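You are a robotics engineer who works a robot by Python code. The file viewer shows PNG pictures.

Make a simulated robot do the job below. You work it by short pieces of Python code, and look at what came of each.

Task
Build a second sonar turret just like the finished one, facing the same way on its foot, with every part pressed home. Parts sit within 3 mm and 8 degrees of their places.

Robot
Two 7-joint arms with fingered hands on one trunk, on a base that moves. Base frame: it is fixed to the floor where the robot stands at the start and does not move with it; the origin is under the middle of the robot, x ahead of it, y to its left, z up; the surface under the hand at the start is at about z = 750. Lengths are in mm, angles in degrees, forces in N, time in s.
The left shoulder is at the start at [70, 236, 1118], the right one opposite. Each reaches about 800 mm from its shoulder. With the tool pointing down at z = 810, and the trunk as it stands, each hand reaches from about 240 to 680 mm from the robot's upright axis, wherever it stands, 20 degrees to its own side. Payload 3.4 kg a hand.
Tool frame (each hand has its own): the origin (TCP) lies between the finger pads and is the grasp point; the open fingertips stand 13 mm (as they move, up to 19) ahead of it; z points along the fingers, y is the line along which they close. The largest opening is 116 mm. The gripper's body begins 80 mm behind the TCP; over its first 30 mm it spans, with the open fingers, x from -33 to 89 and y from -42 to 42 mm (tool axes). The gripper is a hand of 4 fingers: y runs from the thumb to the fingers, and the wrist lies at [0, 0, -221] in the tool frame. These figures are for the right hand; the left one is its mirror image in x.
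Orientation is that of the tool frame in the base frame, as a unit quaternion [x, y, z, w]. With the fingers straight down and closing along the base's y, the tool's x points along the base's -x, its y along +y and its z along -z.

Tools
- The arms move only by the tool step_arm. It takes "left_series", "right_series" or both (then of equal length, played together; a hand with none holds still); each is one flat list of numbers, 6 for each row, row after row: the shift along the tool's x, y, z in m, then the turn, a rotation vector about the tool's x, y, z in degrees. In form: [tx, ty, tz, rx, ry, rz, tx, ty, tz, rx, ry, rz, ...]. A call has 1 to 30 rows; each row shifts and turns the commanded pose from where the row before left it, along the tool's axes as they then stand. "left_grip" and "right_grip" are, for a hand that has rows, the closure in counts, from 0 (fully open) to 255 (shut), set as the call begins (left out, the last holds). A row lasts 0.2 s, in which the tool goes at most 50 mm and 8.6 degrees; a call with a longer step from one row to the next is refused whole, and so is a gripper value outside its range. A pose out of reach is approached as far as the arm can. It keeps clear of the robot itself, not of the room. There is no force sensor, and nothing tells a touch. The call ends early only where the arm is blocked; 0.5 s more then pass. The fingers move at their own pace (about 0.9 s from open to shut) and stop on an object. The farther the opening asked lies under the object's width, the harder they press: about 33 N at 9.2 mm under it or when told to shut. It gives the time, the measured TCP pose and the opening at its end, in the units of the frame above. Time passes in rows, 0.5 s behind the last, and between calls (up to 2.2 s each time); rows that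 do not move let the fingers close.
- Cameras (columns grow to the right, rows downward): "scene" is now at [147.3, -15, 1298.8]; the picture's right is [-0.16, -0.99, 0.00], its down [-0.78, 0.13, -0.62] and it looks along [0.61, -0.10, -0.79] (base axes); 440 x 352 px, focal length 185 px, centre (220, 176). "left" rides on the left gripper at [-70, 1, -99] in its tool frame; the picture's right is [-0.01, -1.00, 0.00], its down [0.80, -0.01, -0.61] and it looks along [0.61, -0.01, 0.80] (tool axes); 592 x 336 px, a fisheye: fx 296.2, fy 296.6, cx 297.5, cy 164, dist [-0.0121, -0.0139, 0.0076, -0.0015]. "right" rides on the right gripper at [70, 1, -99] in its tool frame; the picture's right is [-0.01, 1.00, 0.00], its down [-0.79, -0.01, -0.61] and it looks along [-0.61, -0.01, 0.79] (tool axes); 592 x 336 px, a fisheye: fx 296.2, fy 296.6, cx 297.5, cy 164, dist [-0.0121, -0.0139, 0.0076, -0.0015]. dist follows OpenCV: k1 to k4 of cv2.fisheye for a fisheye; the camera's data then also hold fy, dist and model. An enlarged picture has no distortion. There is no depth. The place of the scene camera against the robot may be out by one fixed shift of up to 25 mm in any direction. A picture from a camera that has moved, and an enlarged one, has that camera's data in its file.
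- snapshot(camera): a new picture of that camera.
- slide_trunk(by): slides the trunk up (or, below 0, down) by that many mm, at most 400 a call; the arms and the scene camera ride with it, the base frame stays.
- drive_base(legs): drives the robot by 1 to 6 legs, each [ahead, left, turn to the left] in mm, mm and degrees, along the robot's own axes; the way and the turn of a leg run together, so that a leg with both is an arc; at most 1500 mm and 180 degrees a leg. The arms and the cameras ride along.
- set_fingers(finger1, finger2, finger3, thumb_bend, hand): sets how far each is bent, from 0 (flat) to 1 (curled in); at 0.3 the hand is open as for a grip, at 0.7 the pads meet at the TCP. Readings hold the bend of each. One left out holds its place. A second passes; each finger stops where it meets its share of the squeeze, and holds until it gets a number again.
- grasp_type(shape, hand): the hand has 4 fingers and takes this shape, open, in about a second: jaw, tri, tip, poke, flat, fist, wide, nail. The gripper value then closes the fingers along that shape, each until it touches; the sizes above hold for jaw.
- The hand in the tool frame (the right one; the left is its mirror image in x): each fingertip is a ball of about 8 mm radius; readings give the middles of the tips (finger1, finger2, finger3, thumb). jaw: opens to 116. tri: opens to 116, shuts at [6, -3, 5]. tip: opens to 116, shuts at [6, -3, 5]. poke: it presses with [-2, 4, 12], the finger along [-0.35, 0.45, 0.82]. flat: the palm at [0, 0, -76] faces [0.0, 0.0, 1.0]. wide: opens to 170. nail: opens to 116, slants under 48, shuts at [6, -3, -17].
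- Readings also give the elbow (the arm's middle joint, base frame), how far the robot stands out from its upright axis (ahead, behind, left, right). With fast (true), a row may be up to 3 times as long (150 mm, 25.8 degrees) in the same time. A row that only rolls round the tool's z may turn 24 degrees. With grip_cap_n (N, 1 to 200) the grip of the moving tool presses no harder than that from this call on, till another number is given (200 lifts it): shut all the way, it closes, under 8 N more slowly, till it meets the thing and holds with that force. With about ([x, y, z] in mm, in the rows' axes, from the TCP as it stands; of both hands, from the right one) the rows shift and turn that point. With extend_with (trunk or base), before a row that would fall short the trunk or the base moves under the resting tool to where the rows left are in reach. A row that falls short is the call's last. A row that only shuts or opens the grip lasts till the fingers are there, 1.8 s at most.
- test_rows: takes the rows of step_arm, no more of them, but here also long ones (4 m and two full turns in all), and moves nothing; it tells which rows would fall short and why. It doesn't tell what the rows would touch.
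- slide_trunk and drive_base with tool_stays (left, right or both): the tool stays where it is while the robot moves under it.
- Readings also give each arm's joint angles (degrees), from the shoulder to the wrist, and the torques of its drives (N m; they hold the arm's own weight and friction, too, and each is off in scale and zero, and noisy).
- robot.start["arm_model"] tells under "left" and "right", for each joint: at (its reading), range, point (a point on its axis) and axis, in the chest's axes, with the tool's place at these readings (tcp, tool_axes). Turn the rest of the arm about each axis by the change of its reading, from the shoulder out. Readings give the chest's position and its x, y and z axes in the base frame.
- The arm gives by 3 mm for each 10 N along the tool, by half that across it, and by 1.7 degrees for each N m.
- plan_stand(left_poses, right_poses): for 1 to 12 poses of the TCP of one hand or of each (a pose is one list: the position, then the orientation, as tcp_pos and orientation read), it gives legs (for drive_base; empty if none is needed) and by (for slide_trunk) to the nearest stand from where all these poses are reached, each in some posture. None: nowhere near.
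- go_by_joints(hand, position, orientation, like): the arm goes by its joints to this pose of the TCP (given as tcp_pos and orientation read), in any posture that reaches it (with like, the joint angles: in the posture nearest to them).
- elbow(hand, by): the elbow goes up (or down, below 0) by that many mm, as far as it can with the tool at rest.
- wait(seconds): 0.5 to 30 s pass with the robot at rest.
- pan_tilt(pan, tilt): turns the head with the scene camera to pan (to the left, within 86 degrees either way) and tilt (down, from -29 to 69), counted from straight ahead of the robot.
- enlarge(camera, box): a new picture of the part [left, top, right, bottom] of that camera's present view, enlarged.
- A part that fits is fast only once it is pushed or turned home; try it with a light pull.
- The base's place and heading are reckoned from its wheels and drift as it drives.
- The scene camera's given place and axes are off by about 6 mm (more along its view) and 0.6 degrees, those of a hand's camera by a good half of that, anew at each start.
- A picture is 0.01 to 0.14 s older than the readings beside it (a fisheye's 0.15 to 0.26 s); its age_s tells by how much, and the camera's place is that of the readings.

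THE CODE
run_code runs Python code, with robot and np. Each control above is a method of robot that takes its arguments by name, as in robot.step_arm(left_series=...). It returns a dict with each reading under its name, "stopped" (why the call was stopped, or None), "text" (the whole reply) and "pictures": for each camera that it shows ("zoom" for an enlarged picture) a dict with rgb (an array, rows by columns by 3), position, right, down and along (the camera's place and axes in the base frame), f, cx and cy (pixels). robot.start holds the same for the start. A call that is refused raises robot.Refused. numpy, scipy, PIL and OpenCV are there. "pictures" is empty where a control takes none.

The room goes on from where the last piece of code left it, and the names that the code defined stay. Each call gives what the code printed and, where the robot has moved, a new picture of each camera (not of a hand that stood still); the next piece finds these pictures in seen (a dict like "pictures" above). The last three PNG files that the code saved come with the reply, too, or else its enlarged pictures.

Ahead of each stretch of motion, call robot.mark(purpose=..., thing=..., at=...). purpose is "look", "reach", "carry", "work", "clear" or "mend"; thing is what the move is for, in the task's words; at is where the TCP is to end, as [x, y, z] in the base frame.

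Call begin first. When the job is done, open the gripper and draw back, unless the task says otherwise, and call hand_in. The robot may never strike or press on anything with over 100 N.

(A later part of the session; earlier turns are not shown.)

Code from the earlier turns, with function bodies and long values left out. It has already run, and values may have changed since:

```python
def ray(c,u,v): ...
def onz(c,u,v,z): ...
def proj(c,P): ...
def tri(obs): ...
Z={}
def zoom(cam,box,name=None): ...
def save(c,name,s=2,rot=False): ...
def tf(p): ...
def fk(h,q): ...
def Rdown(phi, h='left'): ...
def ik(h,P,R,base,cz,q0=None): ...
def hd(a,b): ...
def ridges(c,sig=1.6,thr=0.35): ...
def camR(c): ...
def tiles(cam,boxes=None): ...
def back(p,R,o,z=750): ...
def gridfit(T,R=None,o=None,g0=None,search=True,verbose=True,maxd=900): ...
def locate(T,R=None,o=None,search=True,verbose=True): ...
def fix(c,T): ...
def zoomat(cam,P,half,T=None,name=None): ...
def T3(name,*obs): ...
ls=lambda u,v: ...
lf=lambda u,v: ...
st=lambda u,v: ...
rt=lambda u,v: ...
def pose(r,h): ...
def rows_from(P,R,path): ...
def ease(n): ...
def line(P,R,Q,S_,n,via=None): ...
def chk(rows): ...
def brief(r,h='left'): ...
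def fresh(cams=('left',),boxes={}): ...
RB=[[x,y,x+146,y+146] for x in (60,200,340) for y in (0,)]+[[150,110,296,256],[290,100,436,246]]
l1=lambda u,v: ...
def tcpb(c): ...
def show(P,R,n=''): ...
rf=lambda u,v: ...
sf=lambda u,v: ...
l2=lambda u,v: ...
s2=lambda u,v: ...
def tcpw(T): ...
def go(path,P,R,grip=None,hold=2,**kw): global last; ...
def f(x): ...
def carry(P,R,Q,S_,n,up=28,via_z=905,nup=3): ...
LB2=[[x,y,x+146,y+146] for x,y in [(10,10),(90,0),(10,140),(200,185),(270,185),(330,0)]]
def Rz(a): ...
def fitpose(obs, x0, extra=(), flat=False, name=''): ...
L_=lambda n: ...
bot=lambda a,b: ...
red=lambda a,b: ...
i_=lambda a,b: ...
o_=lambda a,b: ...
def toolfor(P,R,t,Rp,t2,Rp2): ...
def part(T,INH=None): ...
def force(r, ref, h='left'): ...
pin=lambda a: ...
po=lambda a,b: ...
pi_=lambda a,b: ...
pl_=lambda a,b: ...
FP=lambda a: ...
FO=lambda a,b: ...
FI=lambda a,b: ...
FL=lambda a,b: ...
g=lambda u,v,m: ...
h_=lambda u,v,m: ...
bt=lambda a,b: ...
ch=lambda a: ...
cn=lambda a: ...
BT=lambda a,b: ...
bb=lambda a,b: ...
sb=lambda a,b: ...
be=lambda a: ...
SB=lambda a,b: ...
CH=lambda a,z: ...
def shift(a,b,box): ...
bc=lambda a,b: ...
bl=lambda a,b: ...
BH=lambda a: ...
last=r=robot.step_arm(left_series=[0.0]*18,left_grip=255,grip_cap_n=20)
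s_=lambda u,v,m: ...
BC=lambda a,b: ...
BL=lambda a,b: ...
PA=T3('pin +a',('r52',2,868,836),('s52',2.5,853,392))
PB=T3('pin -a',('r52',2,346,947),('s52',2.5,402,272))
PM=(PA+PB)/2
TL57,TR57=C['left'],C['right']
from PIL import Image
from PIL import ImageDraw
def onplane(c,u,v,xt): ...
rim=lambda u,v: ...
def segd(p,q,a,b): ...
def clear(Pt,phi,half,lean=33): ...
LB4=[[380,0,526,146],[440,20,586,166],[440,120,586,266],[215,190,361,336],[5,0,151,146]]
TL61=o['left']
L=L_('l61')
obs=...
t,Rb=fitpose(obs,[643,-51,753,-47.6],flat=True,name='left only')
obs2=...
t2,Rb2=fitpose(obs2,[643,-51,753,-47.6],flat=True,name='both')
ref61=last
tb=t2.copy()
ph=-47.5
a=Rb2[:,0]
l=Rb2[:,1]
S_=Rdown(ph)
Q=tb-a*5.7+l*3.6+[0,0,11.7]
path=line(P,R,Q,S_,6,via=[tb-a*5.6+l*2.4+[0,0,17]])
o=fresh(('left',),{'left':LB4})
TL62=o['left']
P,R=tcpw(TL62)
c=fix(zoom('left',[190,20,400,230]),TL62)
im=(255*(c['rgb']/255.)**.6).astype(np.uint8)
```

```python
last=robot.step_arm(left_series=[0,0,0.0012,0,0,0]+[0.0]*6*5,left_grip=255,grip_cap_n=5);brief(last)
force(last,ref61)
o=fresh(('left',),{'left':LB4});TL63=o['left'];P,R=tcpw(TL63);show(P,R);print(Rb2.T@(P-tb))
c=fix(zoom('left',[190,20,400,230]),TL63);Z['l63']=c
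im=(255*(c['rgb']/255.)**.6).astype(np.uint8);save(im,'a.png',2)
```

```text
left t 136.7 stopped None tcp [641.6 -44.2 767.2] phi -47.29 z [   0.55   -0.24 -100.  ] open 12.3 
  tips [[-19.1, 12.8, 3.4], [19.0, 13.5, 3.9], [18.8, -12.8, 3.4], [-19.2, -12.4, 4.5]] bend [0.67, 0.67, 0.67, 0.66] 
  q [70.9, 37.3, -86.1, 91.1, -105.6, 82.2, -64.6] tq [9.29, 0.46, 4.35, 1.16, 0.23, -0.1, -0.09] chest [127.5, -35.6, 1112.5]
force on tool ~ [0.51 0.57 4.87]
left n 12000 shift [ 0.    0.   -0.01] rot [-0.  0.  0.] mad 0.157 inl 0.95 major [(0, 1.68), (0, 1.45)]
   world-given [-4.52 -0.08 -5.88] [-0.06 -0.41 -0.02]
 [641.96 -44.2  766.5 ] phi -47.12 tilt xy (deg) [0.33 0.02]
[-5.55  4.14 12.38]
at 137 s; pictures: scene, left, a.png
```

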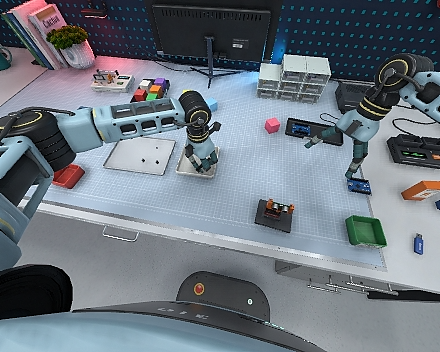

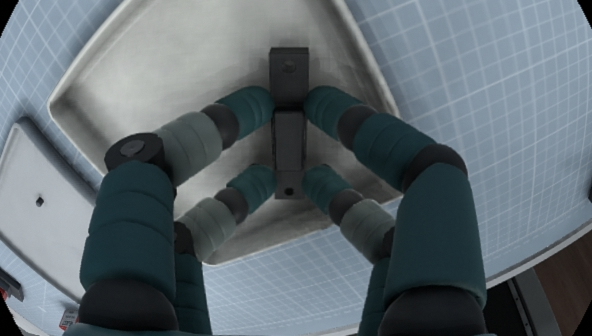

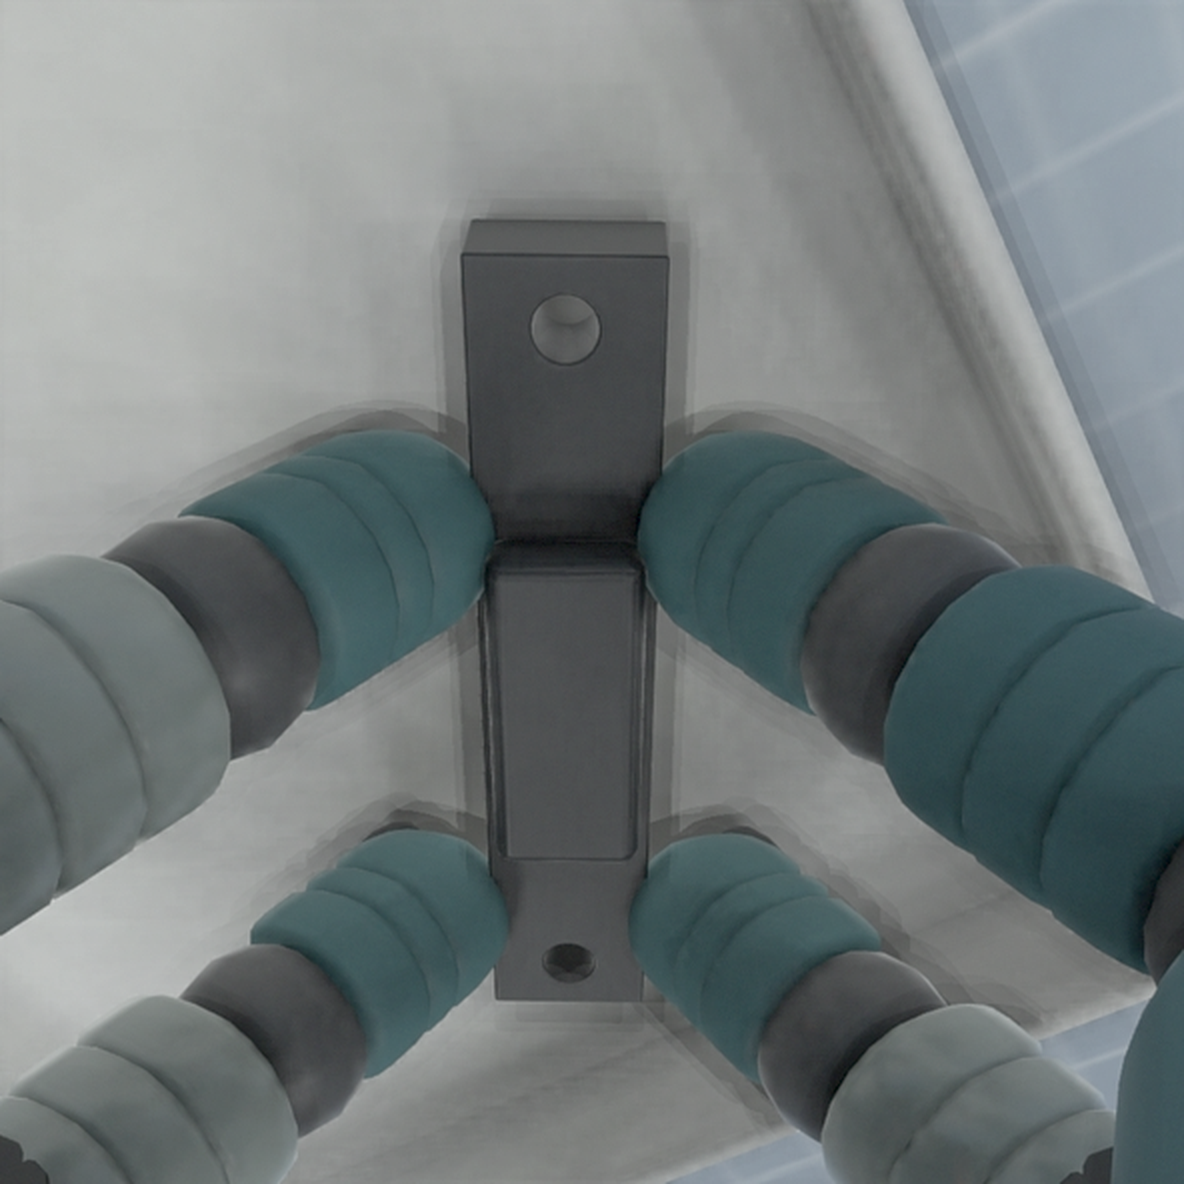

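```python
L=L_('l63')
obs=[L(566,329,BH(1)),L(569,962,BH(-1)),L(462,254,BC(1,1)),L(670,256,BC(1,-1)),L(495,999,BC(-1,1)),L(641,1001,BC(-1,-1)),L(470,220,BL(1,1)),L(665,222,BL(1,-1))]
t63,R63=fitpose(obs,[643,-51,754,-47.6],name='gripped')
INH=(R.T@(t63-P),R.T@R63);print(INH[0])
robot.mark(purpose='carry',thing='top bar',at=[440,-239,866])
last=robot.step_arm(left_series=[0,0,-0.003,0,0,0, 0,0,-0.005,0,0,0]+[0.0]*6*2);brief(last)
c=zoom('left',[190,20,400,230]);Z['l64']=c
im=(255*(c['rgb']/255.)**.6).astype(np.uint8);save(im,'a.png',2)
```

```text
gripped pos [645.75 -48.34 754.3 ] yaw -47.42 up xy(deg) [-0.52 -0.46] extra [] 
   err [0.02 0.07 0.04 0.02 0.06 0.08 0.03 0.03]
[-5.57 -0.09 12.23]
left t 137.8 stopped None tcp [641.3 -44.9 773.2] phi -47.28 z [   0.29   -0.34 -100.  ] open 11.7 
  tips [[-19.1, 12.8, 3.4], [19.0, 13.5, 3.9], [18.8, -12.8, 3.4], [-19.2, -12.4, 4.5]] bend [0.67, 0.67, 0.66, 0.66] 
  q [71.4, 37.7, -85.8, 91.9, -105.2, 82.9, -64.4] tq [12.96, 0.83, 6.21, 1.51, 0.06, -0.05, -0.03] chest [128.4, -35.0, 1112.5]
at 138 s; pictures: scene, left, a.png
```

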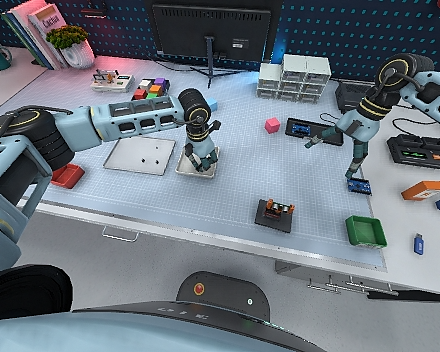

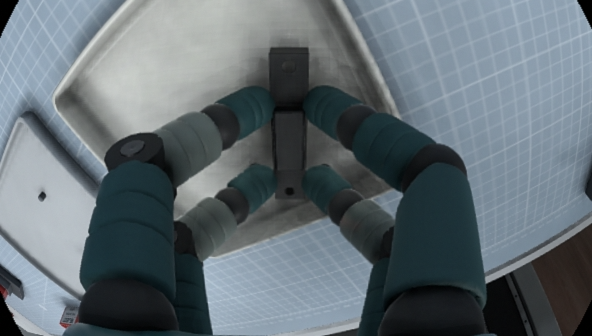

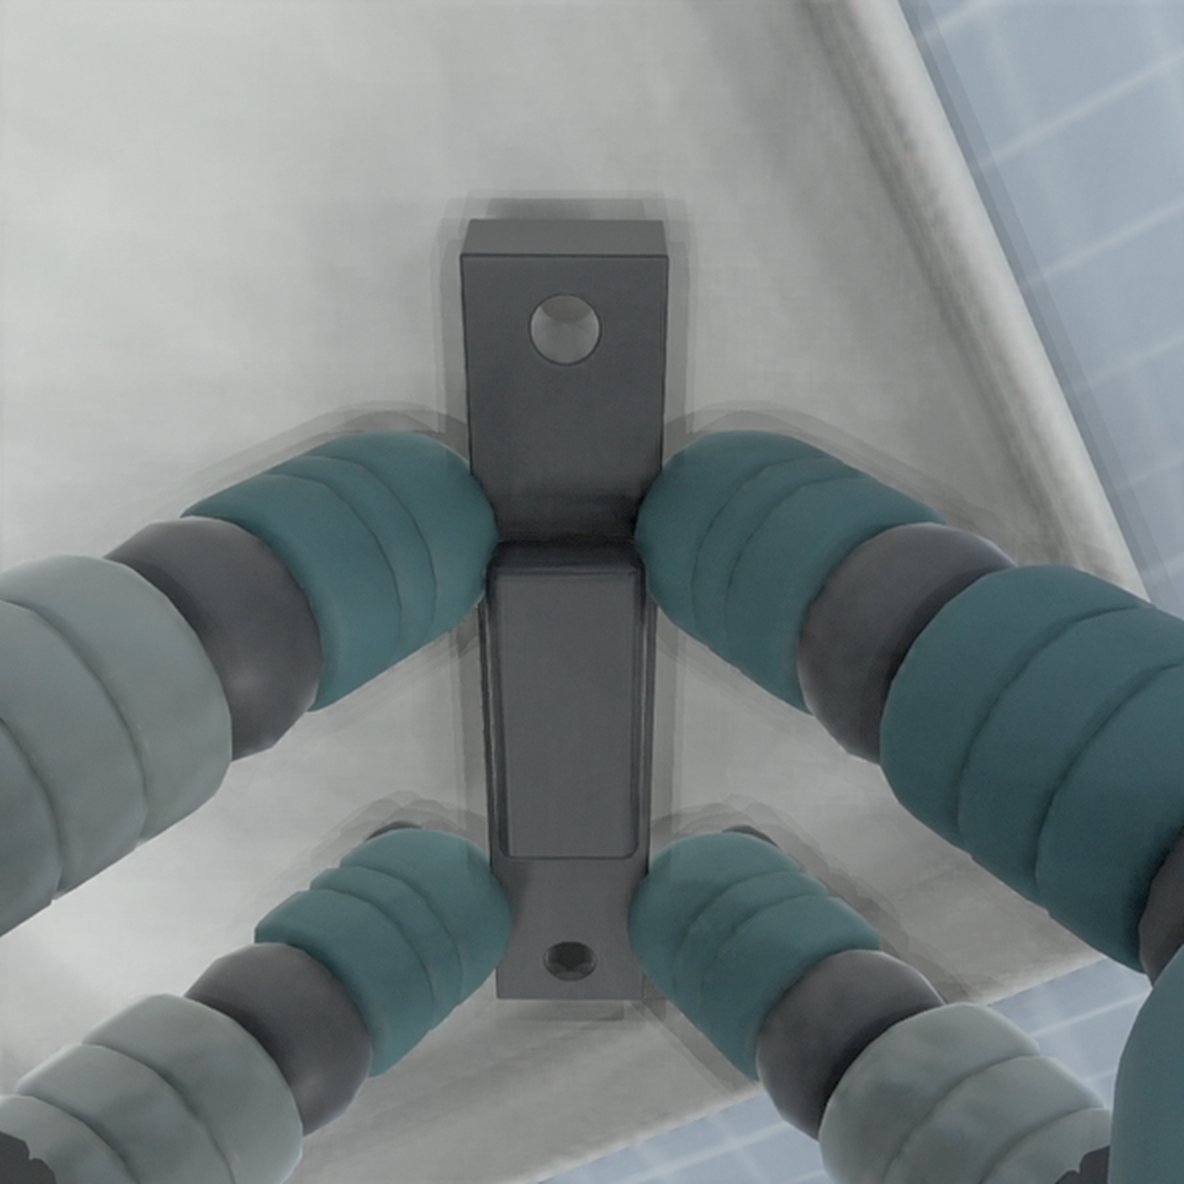

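```python
BXs=[(455,205,680,380),(520,930,620,1012),(500,820,640,880)]
print([shift('l63','l64',b)*10.6 for b in BXs])
last=robot.wait(seconds=2);brief(last)
c=zoom('left',[190,20,400,230]);Z['l65']=c
print([shift('l64','l65',b)*10.6 for b in BXs])
im=(255*(c['rgb']/255.)**.6).astype(np.uint8);save(im,'a.png',2)
```

```text
[array([-0.48,  0.02]), array([ 1.28, -1.86]), array([ 1.33, -0.84])]
left t 139.8 stopped None tcp [641.3 -44.9 773.3] phi -47.28 z [   0.29   -0.34 -100.  ] open 11.7 
  tips [[-19.1, 12.8, 3.4], [19.0, 13.5, 3.9], [18.8, -12.8, 3.4], [-19.2, -12.4, 4.5]] bend [0.67, 0.67, 0.66, 0.66] 
  q [71.4, 37.7, -85.8, 91.9, -105.2, 82.9, -64.4] tq [12.14, 0.93, 5.78, 1.57, 0.0, -0.08, 0.0] chest [128.3, -35.0, 1112.6]
[array([-0.03, -0.03]), array([ 0.03, -0.  ]), array([-0.11,  0.01])]
at 140 s; pictures: scene, a.png
```

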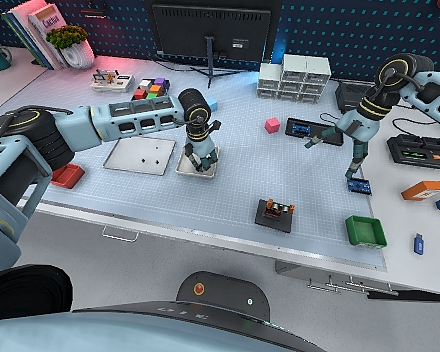

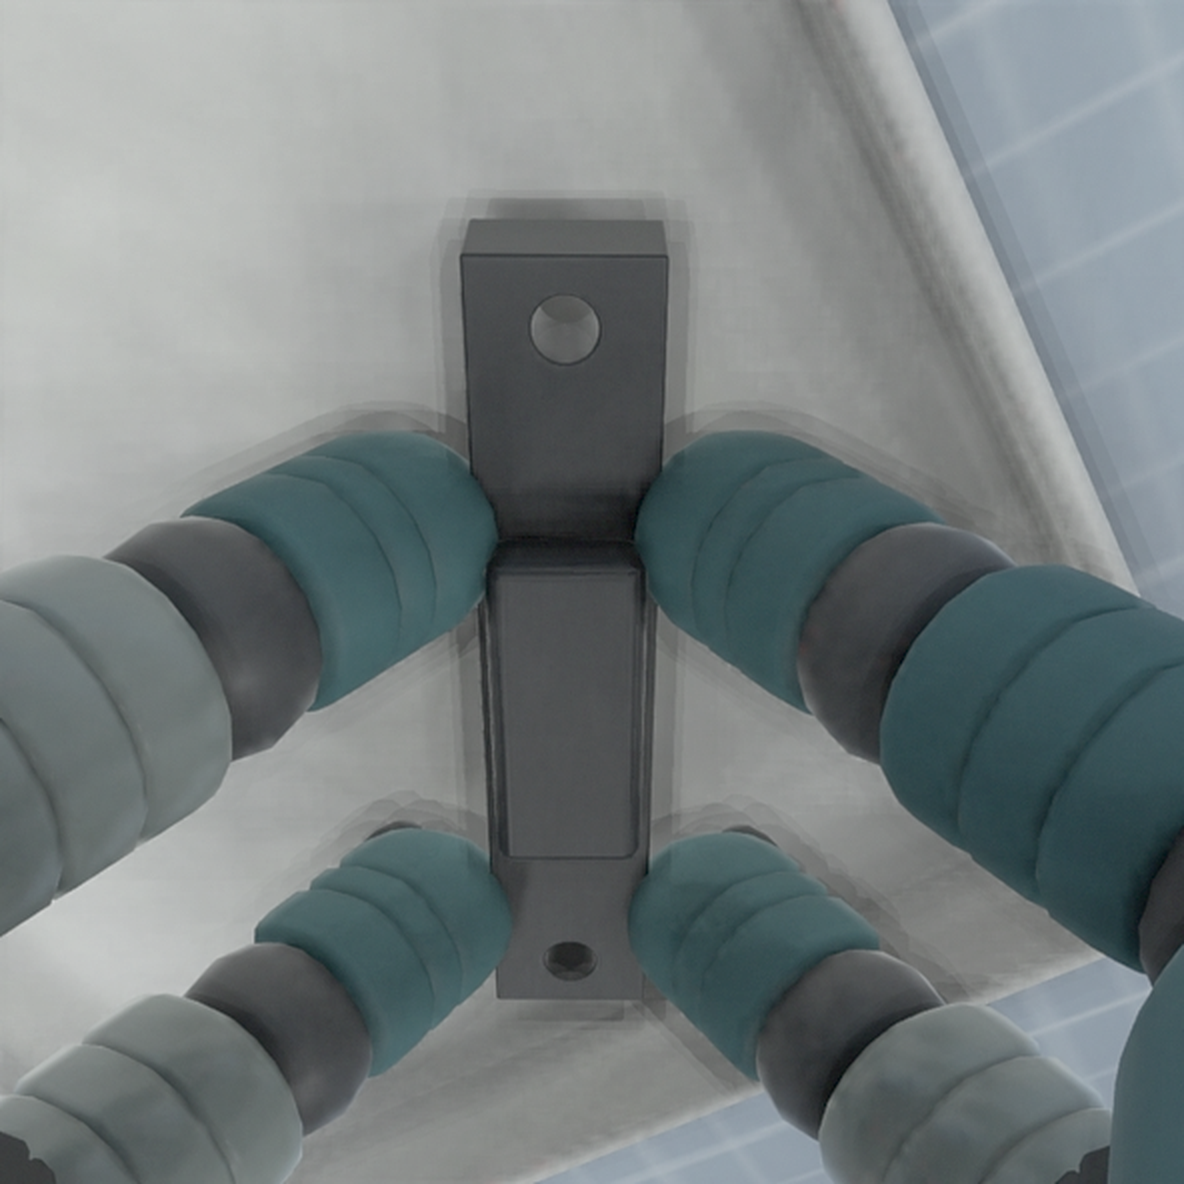

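```python
o=fresh(('left',),{'left':LB4});TL65=o['left'];P,R=tcpw(TL65);show(P,R)
Z['l65']=fix(Z['l65'],TL65)
L=L_('l65')
obs=[L(565.5,329,BH(1)),L(570.3,960.2,BH(-1)),L(461.5,254,BC(1,1)),L(669.5,256,BC(1,-1)),L(496.3,997.1,BC(-1,1)),L(642.3,999.1,BC(-1,-1)),L(469.5,220,BL(1,1)),L(664.5,222,BL(1,-1))]
t65,R65=fitpose(obs,[645,-48,760,-47.6],name='lifted')
INH=(R.T@(t65-P),R.T@R65);print(INH[0])
Q,S_=toolfor(P,R,t65,R65,np.array([PM[0],PM[1],853.0]),Rz(-113.47))
show(Q,S_)
M=P+[0,0,18]
path=[(P+[0,0,18*s],R) for s in (0.3,1.0)]+line(M,R,Q,S_,18,via=[M+[-5,-5,75],Q+[10,10,40]])
print(chk(rows_from(P,R,path)))
for X,_ in path: print(X.round(),end=' ')
robot.mark(purpose='carry',thing='top bar onto the fork pins',at=[float(x) for x in Q.round()])
go(path,P,R)
c=zoom('left',[190,20,400,230]);Z['l66']=c
print([shift('l65','l66',b)*10.6 for b in BXs])
o=fresh(('left','right'),{'left':LB2,'right':RB});TL66,TR66=o['left'],o['right'];part(TL66)
Z['l66']=fix(Z['l66'],TL66)
im=(255*(c['rgb']/255.)**.7).astype(np.uint8);save(im,'a.png',2)
c=zoomat('right',[440,-239,845],48,TR66,'r66');save(c,'b.png',2)
```

```text
left n 12000 shift [ 0.01  0.01 -0.01] rot [ 0.  0. -0.] mad 0.155 inl 0.95 major [(0, 1.69), (0, 1.55)]
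   world-given [-3.93  0.08 -5.29] [-0.01 -0.38 -0.05]
 [641.28 -44.25 772.41] phi -47.16 tilt xy (deg) [ 0.21 -0.06]
lifted pos [645.01 -48.43 760.  ] yaw -47.33 up xy(deg) [-0.44 -0.2 ] extra [] 
   err [0.02 0.08 0.04 0.03 0.07 0.07 0.04 0.02]
[-5.56 -0.14 12.43]
 [ 442.02 -233.67  865.43] phi -113.29 tilt xy (deg) [-0.33  0.11]
(20, np.float64(29.7), np.float64(4.9))
[641. -44. 778.] [641. -44. 790.] [641. -45. 796.] [638. -47. 804.] [634. -51. 813.] [627. -58. 824.] [616. -69. 834.] [601. -82. 845.] [584. -99. 855.] [ 564. -117.  864.] [ 544. -137.  871.] [ 523. -157.  876.] [ 503. -176.  880.] [ 485. -193.  881.] [ 470. -207.  881.] [ 459. -218.  879.] [ 451. -225.  876.] [ 446. -230.  872.] [ 443. -233.  868.] [ 442. -234.  865.] left t 144.2 stopped None tcp [ 441.2 -234.7  867. ] phi -113.51 z [  -0.5    -0.33 -100.  ] open 11.6 
  tips [[-19.3, 13.1, 4.6], [19.0, 13.5, 3.9], [18.8, -12.8, 3.4], [-19.2, -12.4, 4.5]] bend [0.67, 0.67, 0.67, 0.66] 
  q [81.0, 1.7, -87.1, 93.7, -98.7, 92.9, -93.6] tq [10.64, 0.17, 6.5, 1.46, 0.08, -0.12, -0.04] chest [127.8, -36.4, 1119.0]
[array([-3.87,  6.78]), array([0.25, 0.48]), array([ 0.3 , -2.01])]
left n 12000 shift [ 0.01 -0.01 -0.04] rot [ 0. -0.  0.] mad 0.156 inl 0.92 major [(0, 1.74), (0, 1.63)]
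   world-given [-0.45  5.54 -4.59] [-0.2  -0.22  0.41]
right n 12000 shift [0.01 0.01 0.04] rot [-0.01 -0.    0.  ] mad 0.163 inl 0.95 major [(0, 1.7), (0, 1.56)]
   world-given [-2.54  2.92 -2.66] [-0.03  0.18 -0.06]
part [ 439.89 -237.32  854.76] yaw -113.21 up [-0.18  0.08]  tcp [ 442.22 -232.27  867.18]
at 144 s; pictures: scene, left, a.png, b.png
```

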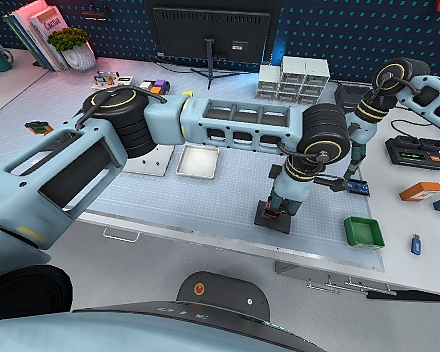

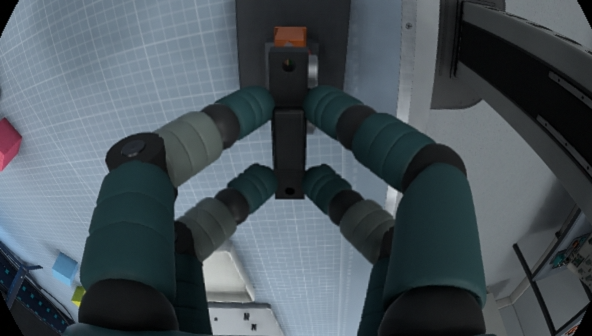

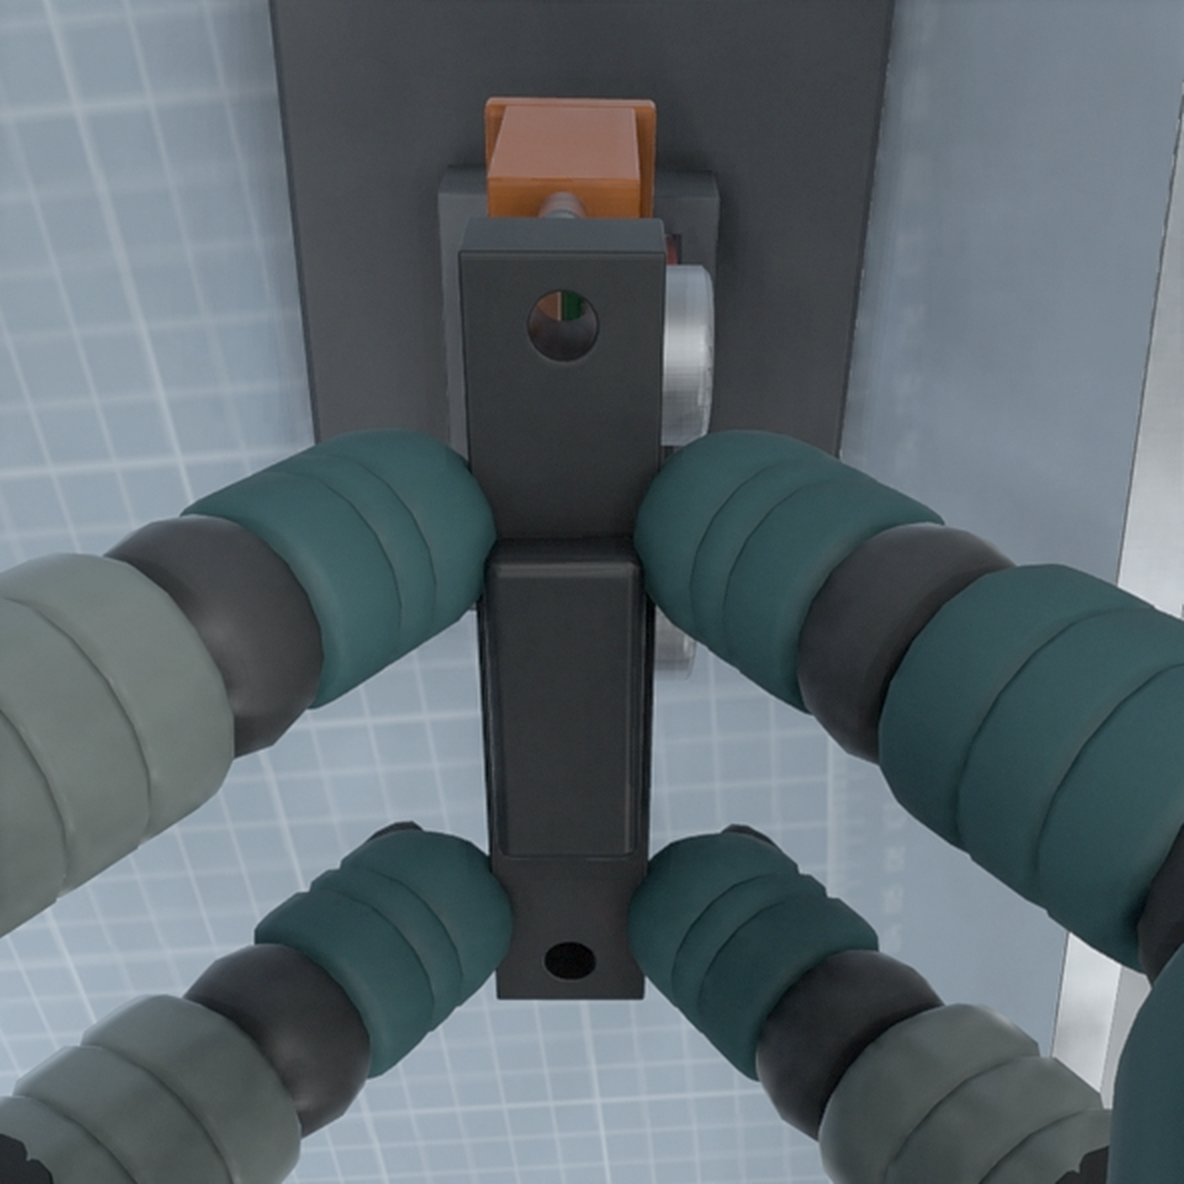

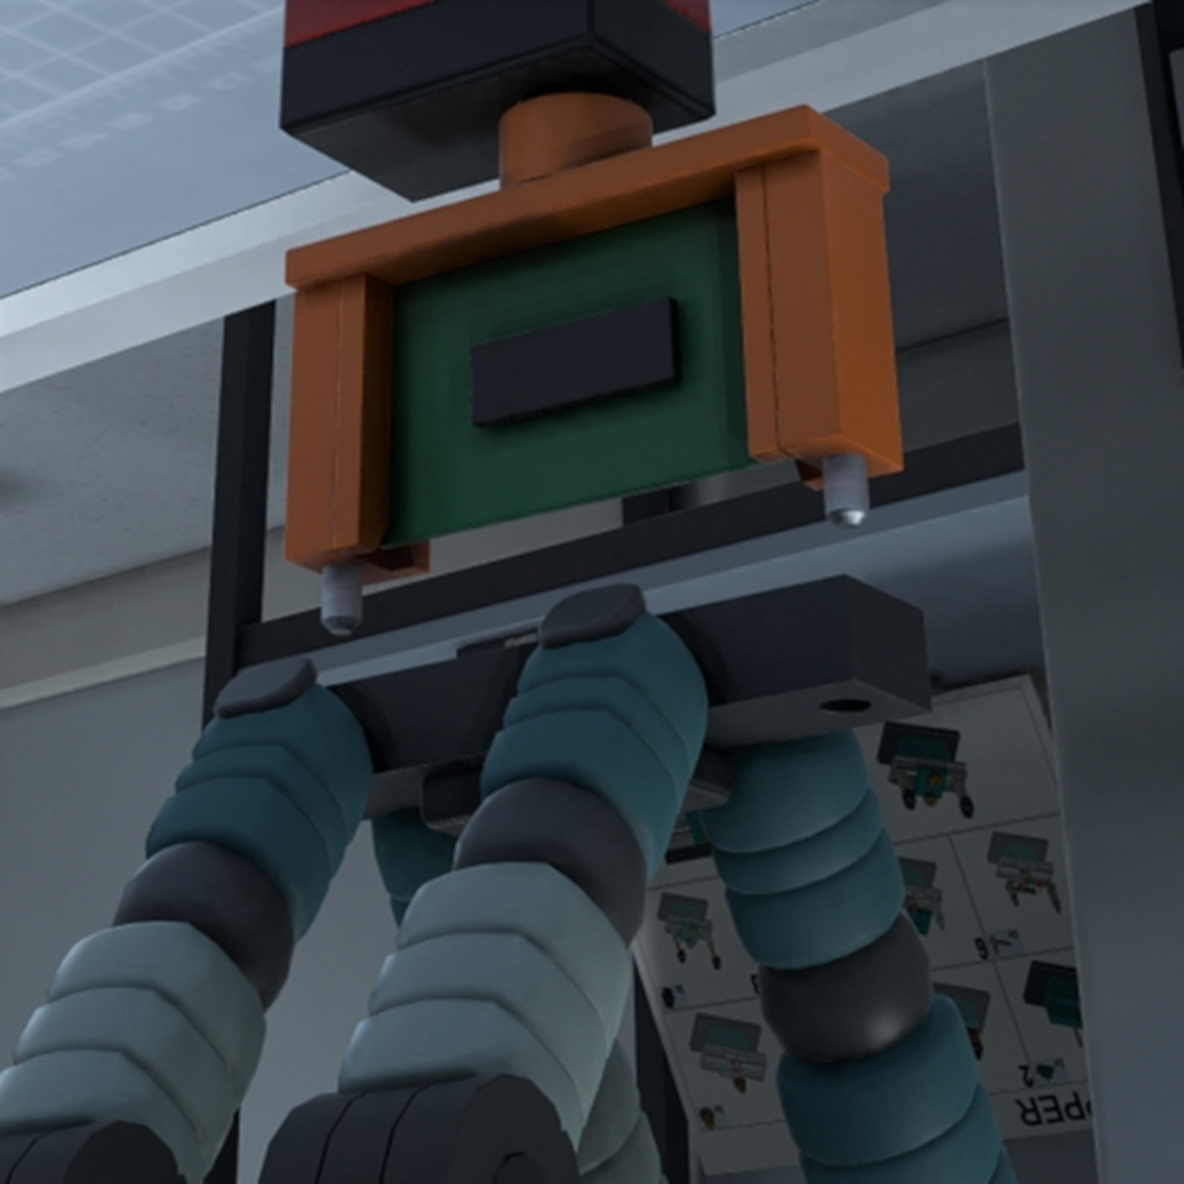

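```python
for f in (FP,FO,FI,FL): 
    print([f(*([1]*f.__code__.co_argcount))])
c=fix(zoom('left',[255,18,325,88]),TL66);Z['l66a']=c
im=(255*(c['rgb']/255.)**.7).astype(np.uint8);save(im,'a.png',2)
c=zoomat('right',PA+[0,0,4],16,TR66,'r66a');im=(255*(c['rgb']/255.)**.6).astype(np.uint8);save(im,'b.png',2)
c=zoomat('right',PB+[0,0,4],16,TR66,'r66b');im=(255*(c['rgb']/255.)**.6).astype(np.uint8);save(im,'c.png',2)
print(Z['r66a']['rgb'].shape,Z['l66a']['rgb'].shape)
```

```text
[(29, 0, 45.7)]
[(31.9, 5.93, 39.9)]
[(22.55, 5.93, 39.9)]
[(31.8, 7.93, 12.0)]
(592, 592, 3) (592, 592, 3)
at 144 s; pictures: a.png, b.png, c.png
```

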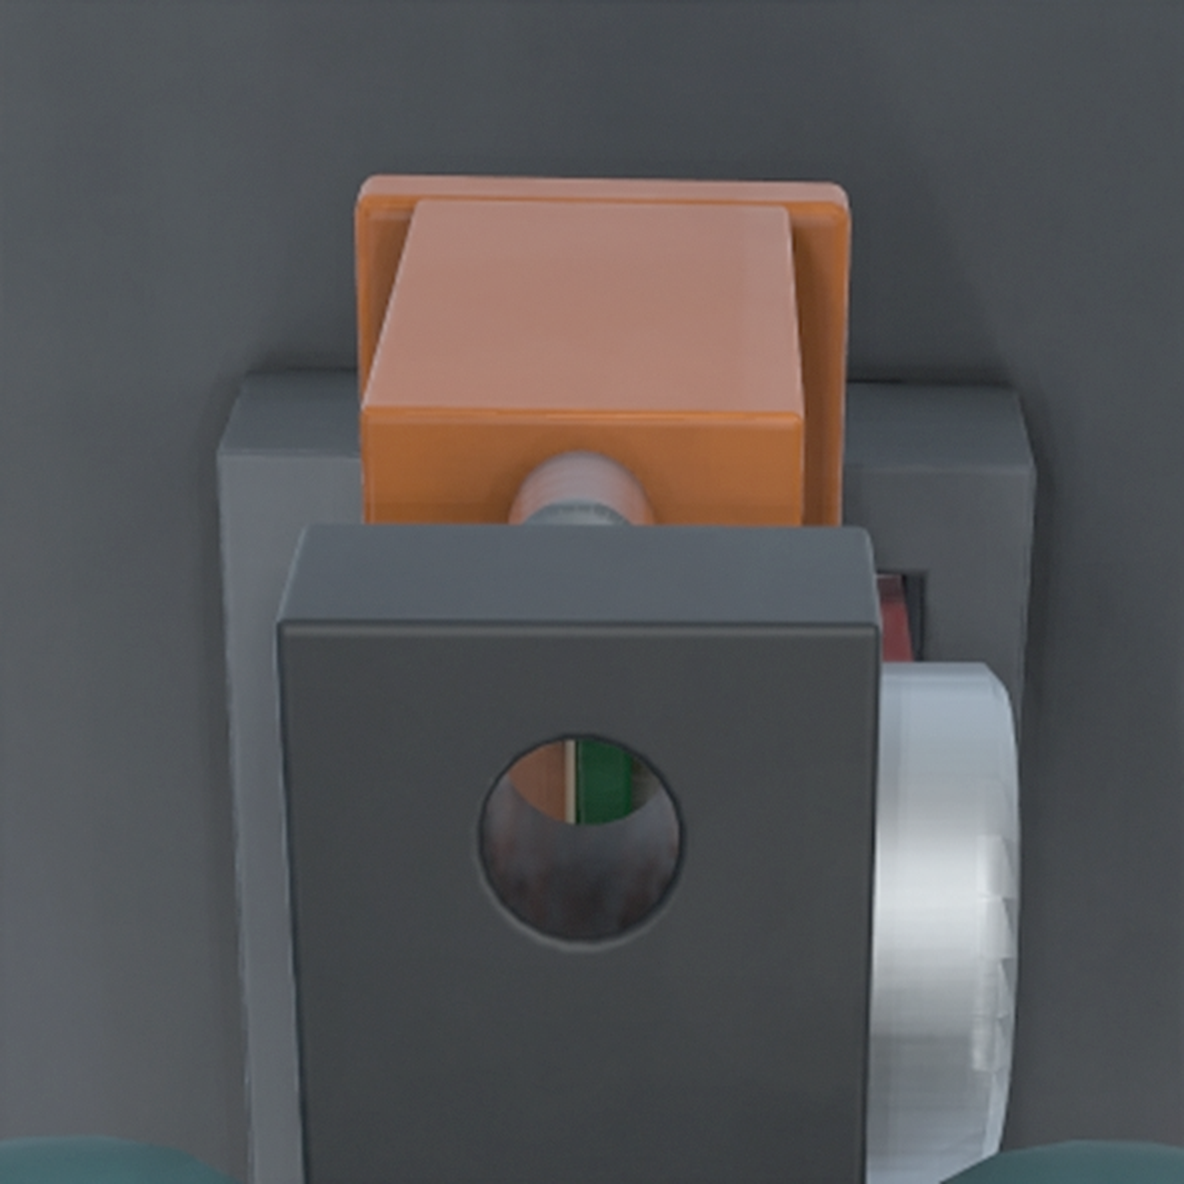

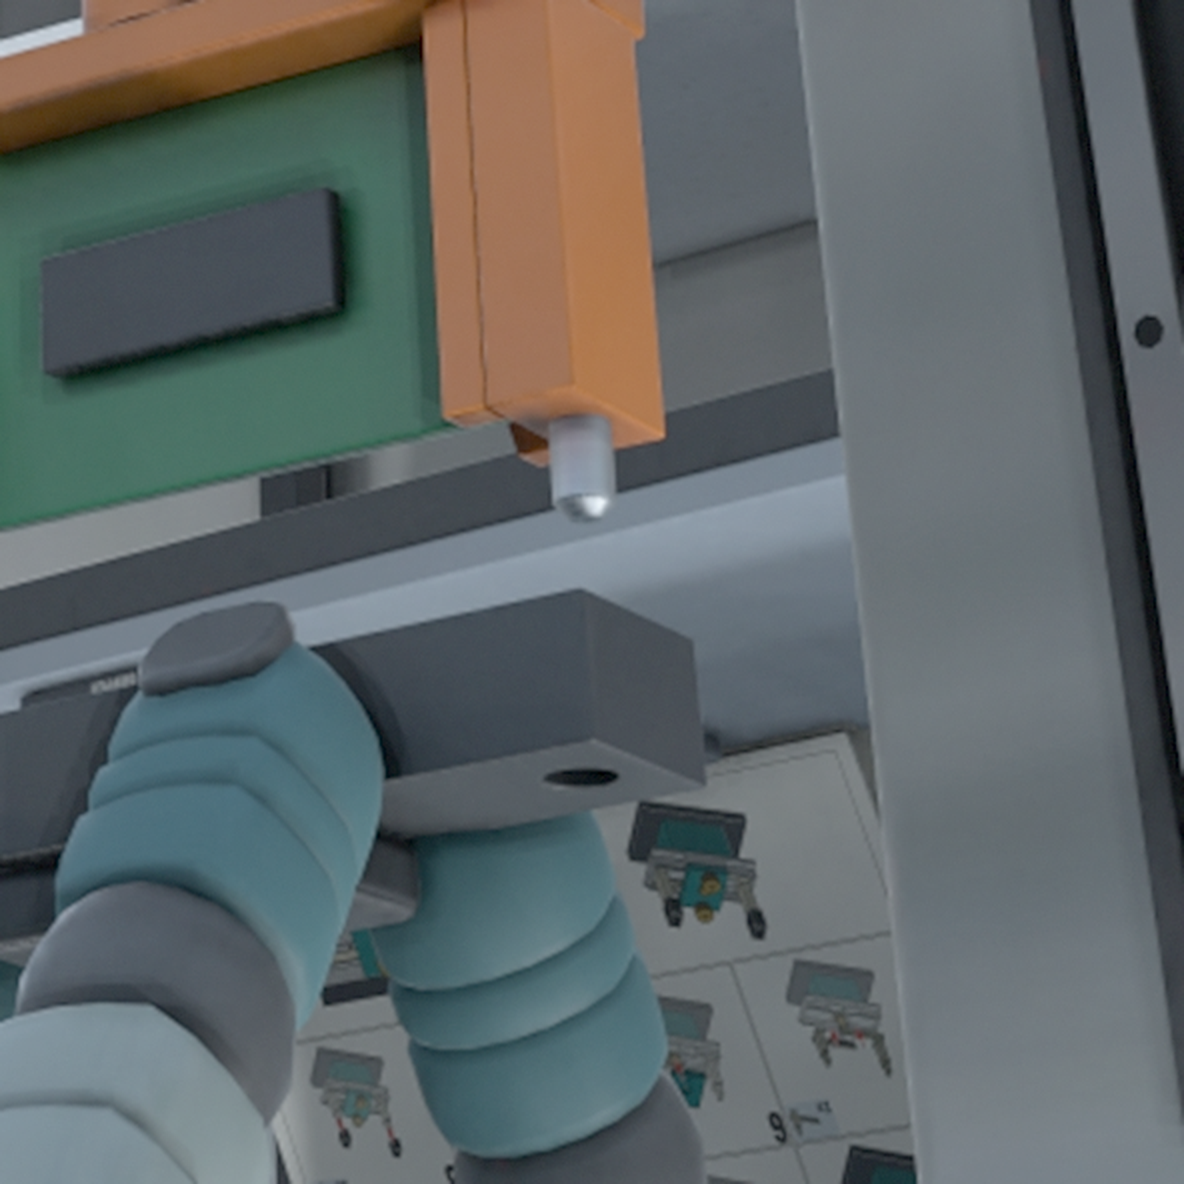

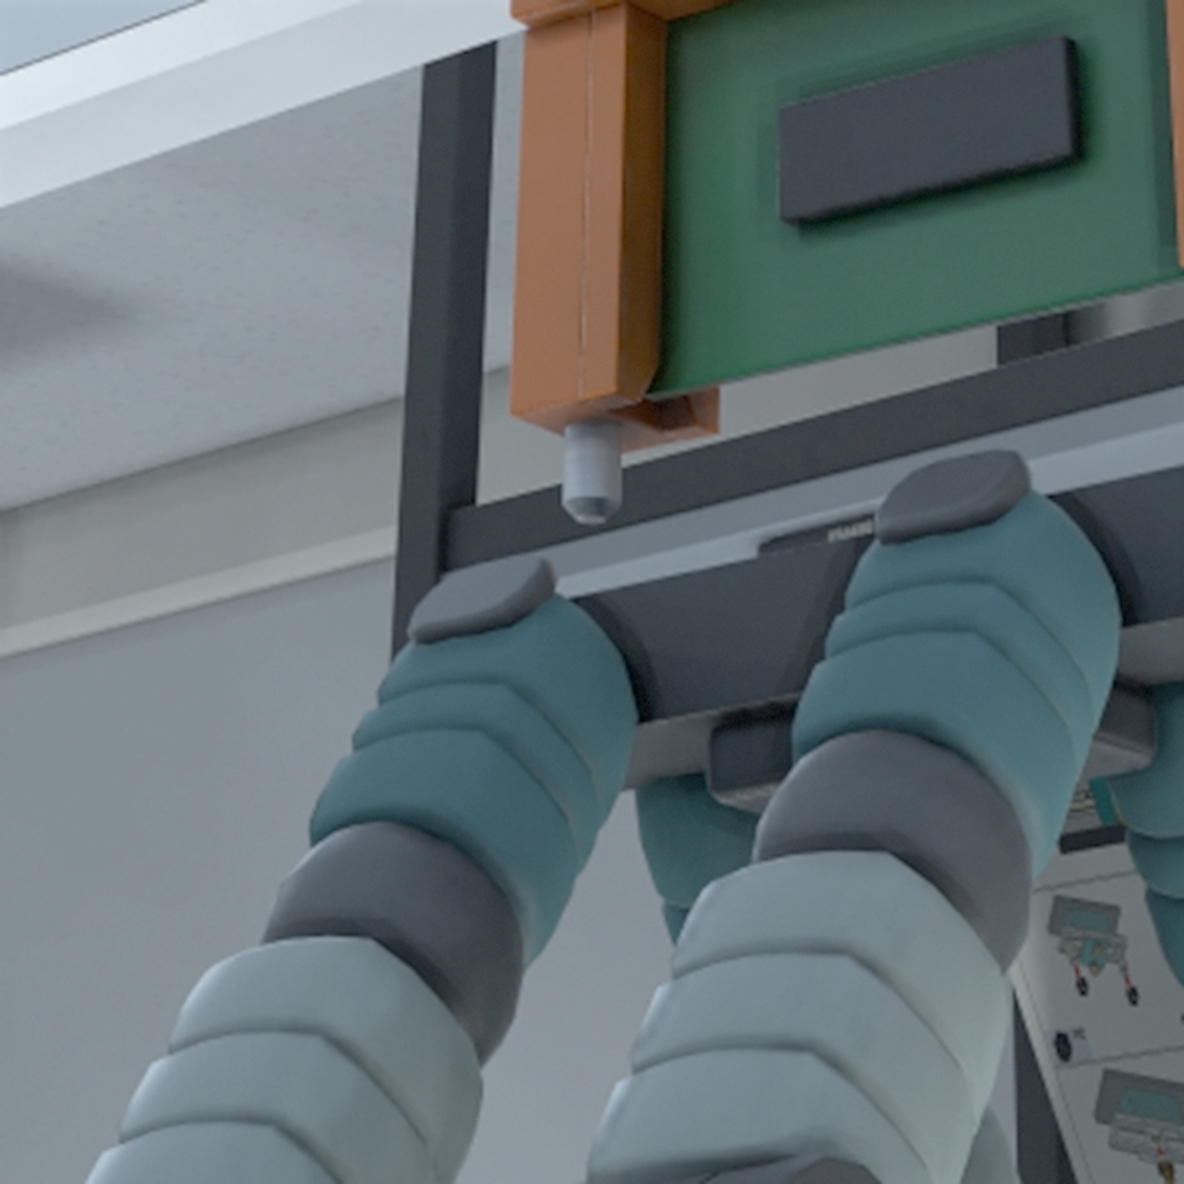

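```python
L=L_('l66');LA=L_('l66a');RA=L_('r66a');RBb=L_('r66b');RR=L_('r66')
ob=[L(563,325,BH(1)),L(570,960.5,BH(-1)),L(496.5,998,BC(-1,1)),L(643,999,BC(-1,-1)),
    LA(581,840,BH(1)),LA(278,625,BC(1,1)),LA(881,628,BC(1,-1)),LA(304,524,BL(1,1)),LA(868,528,BL(1,-1)),
    RA(582,589,BL(1,1)),RA(693,640,BL(1,-1)),RA(591,738,BC(1,1)),RA(706,784,BC(1,-1)),RA(581,777,BH(1))]
tb,Rb=fitpose(ob,[440,-238,855,-113.3],name='bar')
of=[LA(362,409,FO(1,1)),LA(803,415,FO(1,-1)),LA(356,198,FL(1,1)),LA(850,205,FL(1,-1)),
    RA(585,517,FP(1)),RA(575,387,FO(1,1)),RA(665,436,FO(1,-1)),RA(444,416,FI(1,1)),
    RBb(590,519,FP(-1)),RBb(511,413,FO(-1,1)),RBb(617,396,FI(-1,1)),RBb(718,431,FI(-1,-1))]
tf,Rf=fitpose(of,[439.8,-239,802.2,-113.4],name='fork')
tf2,Rf2=fitpose(of,[439.8,-239,802.2,-113.4],name='fork flat',flat=True)
for s in (1,-1):
    h=tb+Rb@[29*s,0,0]
    print(s,'hole-pin in fork axes',Rf.T@(h-(tf+Rf@FP(s))),Rf2.T@(h-(tf2+Rf2@FP(s))),Rf2.T@(h-(PA if s>0 else PB)))
P,R=tcpw(TL66);show(P,R)
c=fix(Z['l57'],TL57);im=Image.fromarray((255*(c['rgb']/255.)**.6).astype(np.uint8)).resize((1776,1776),Image.LANCZOS);d=ImageDraw.Draw(im)
for m in (FP(1),FP(-1),FO(1,1),FO(1,-1),FI(1,1),FI(1,-1),FI(-1,1),FI(-1,-1),FO(-1,1),FO(-1,-1),FL(1,1),FL(1,-1)):
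    p=proj(c,tf+Rf@m)[0]*3;d.ellipse([p[0]-3,p[1]-3,p[0]+3,p[1]+3],fill='cyan')
im.crop((600,0,1200,1400)).save('a.png')
```

```text
bar pos [ 440.04 -237.31  854.55] yaw -112.98 up xy(deg) [-0.53 -0.26] extra [] 
   err [0.11 0.06 0.06 0.04 0.04 0.05 0.05 0.15 0.14 0.07 0.12 0.21 0.11 0.22]
fork pos [ 439.98 -239.25  802.28] yaw -113.58 up xy(deg) [-0.03 -0.03] extra [] 
   err [0.02 0.04 0.02 0.1  0.18 0.12 0.11 0.1  0.23 0.23 0.3  0.18]
fork flat pos [ 439.95 -239.27  802.28] yaw -113.56 up xy(deg) [0. 0.] extra [] 
   err [0.03 0.05 0.01 0.08 0.17 0.13 0.13 0.09 0.25 0.2  0.31 0.17]
1 hole-pin in fork axes [-1.85 -0.4   6.36] [-1.83 -0.4   6.35] [-1.45  0.1   6.45]
-1 hole-pin in fork axes [-1.84 -1.01  6.77] [-1.83 -0.99  6.79] [-1.42 -0.44  6.79]
 [ 442.22 -232.27  867.18] phi -113.03 tilt xy (deg) [-0.16  0.03]
at 144 s; pictures: a.png
```

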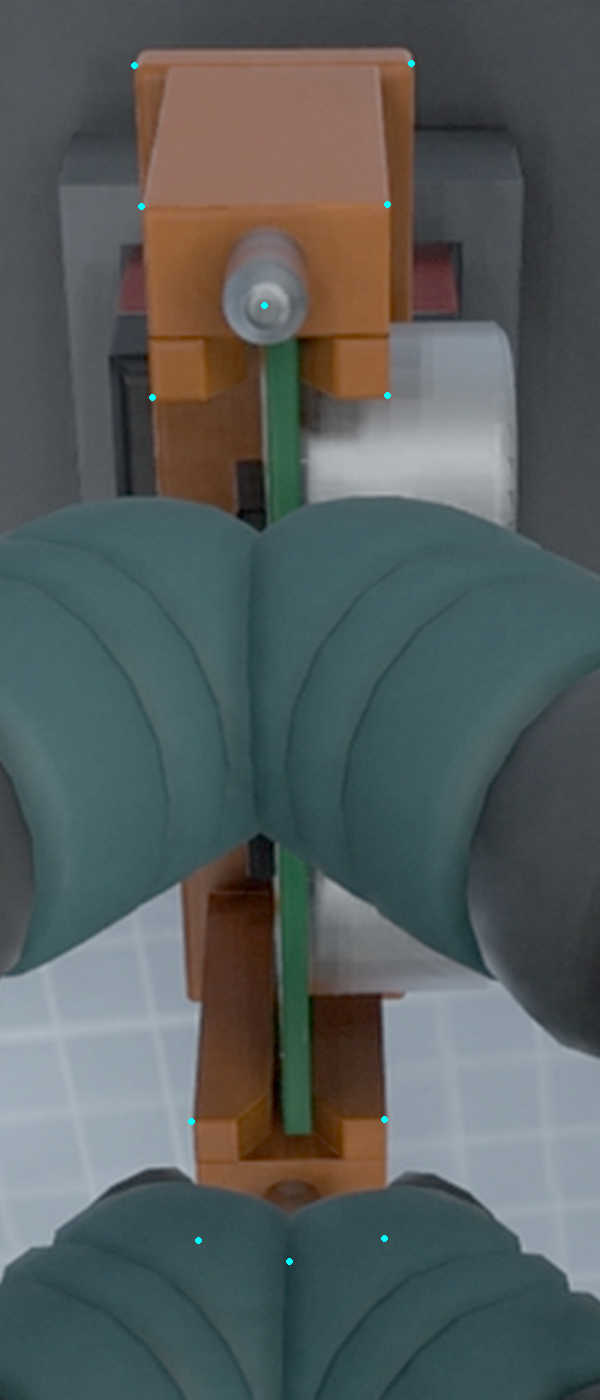

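```python
P,R=tcpw(TL66);INH=(R.T@(tb-P),R.T@Rb)
TG=np.array([439.93,-239.23,842.15]);RG=Rz(-113.56)
Q,S_=toolfor(P,R,tb,Rb,TG+[0,0,7.4],RG)
go(line(P,R,Q,S_,3),P,R)
o=fresh(('left',),{'left':LB2});TL67=o['left'];P,R,t,Rp=part(TL67)
for s in (1,-1): print(s,RG.T@(t+Rp@[29*s,0,0]-(TG+RG@[29*s,0,0])))
c=fix(zoom('left',[255,18,325,88]),TL67);Z['l67a']=c
im=(255*(c['rgb']/255.)**.7).astype(np.uint8);save(im,'a.png',2)
robot.snapshot(camera='right')
c=zoomat('right',PA+[0,0,4],16,TR66,'r67a');im=(255*(c['rgb']/255.)**.6).astype(np.uint8);save(im,'b.png',2)
```

```text
left t 145.3 stopped None tcp [ 441.3 -236.4  862.9] phi -113.82 z [ -1.72   0.07 -99.99] open 11.6 
  tips [[-19.3, 13.1, 4.6], [19.0, 13.5, 3.9], [18.8, -12.8, 3.4], [-19.2, -12.4, 4.5]] bend [0.67, 0.67, 0.67, 0.66] 
  q [80.5, 1.2, -87.5, 92.5, -98.7, 92.4, -94.7] tq [10.4, -0.48, 5.75, 1.29, 0.03, -0.1, 0.01] chest [127.8, -36.5, 1119.0]
left n 12000 shift [-0.02 -0.06  0.  ] rot [ 0. -0.  0.] mad 0.156 inl 0.93 major [(0, 1.77), (0, 1.64)]
   world-given [-2.4   5.19 -3.96] [-0.29 -0.17  0.1 ]
part [ 439.38 -239.62  849.17] yaw -113.82 up [ 0.06 -0.32]  tcp [ 441.76 -234.62  861.79]
1 [ 0.57 -0.48  6.88]
-1 [ 0.58 -0.22  7.15]
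at 145 s; pictures: scene, left, a.png, b.png
```

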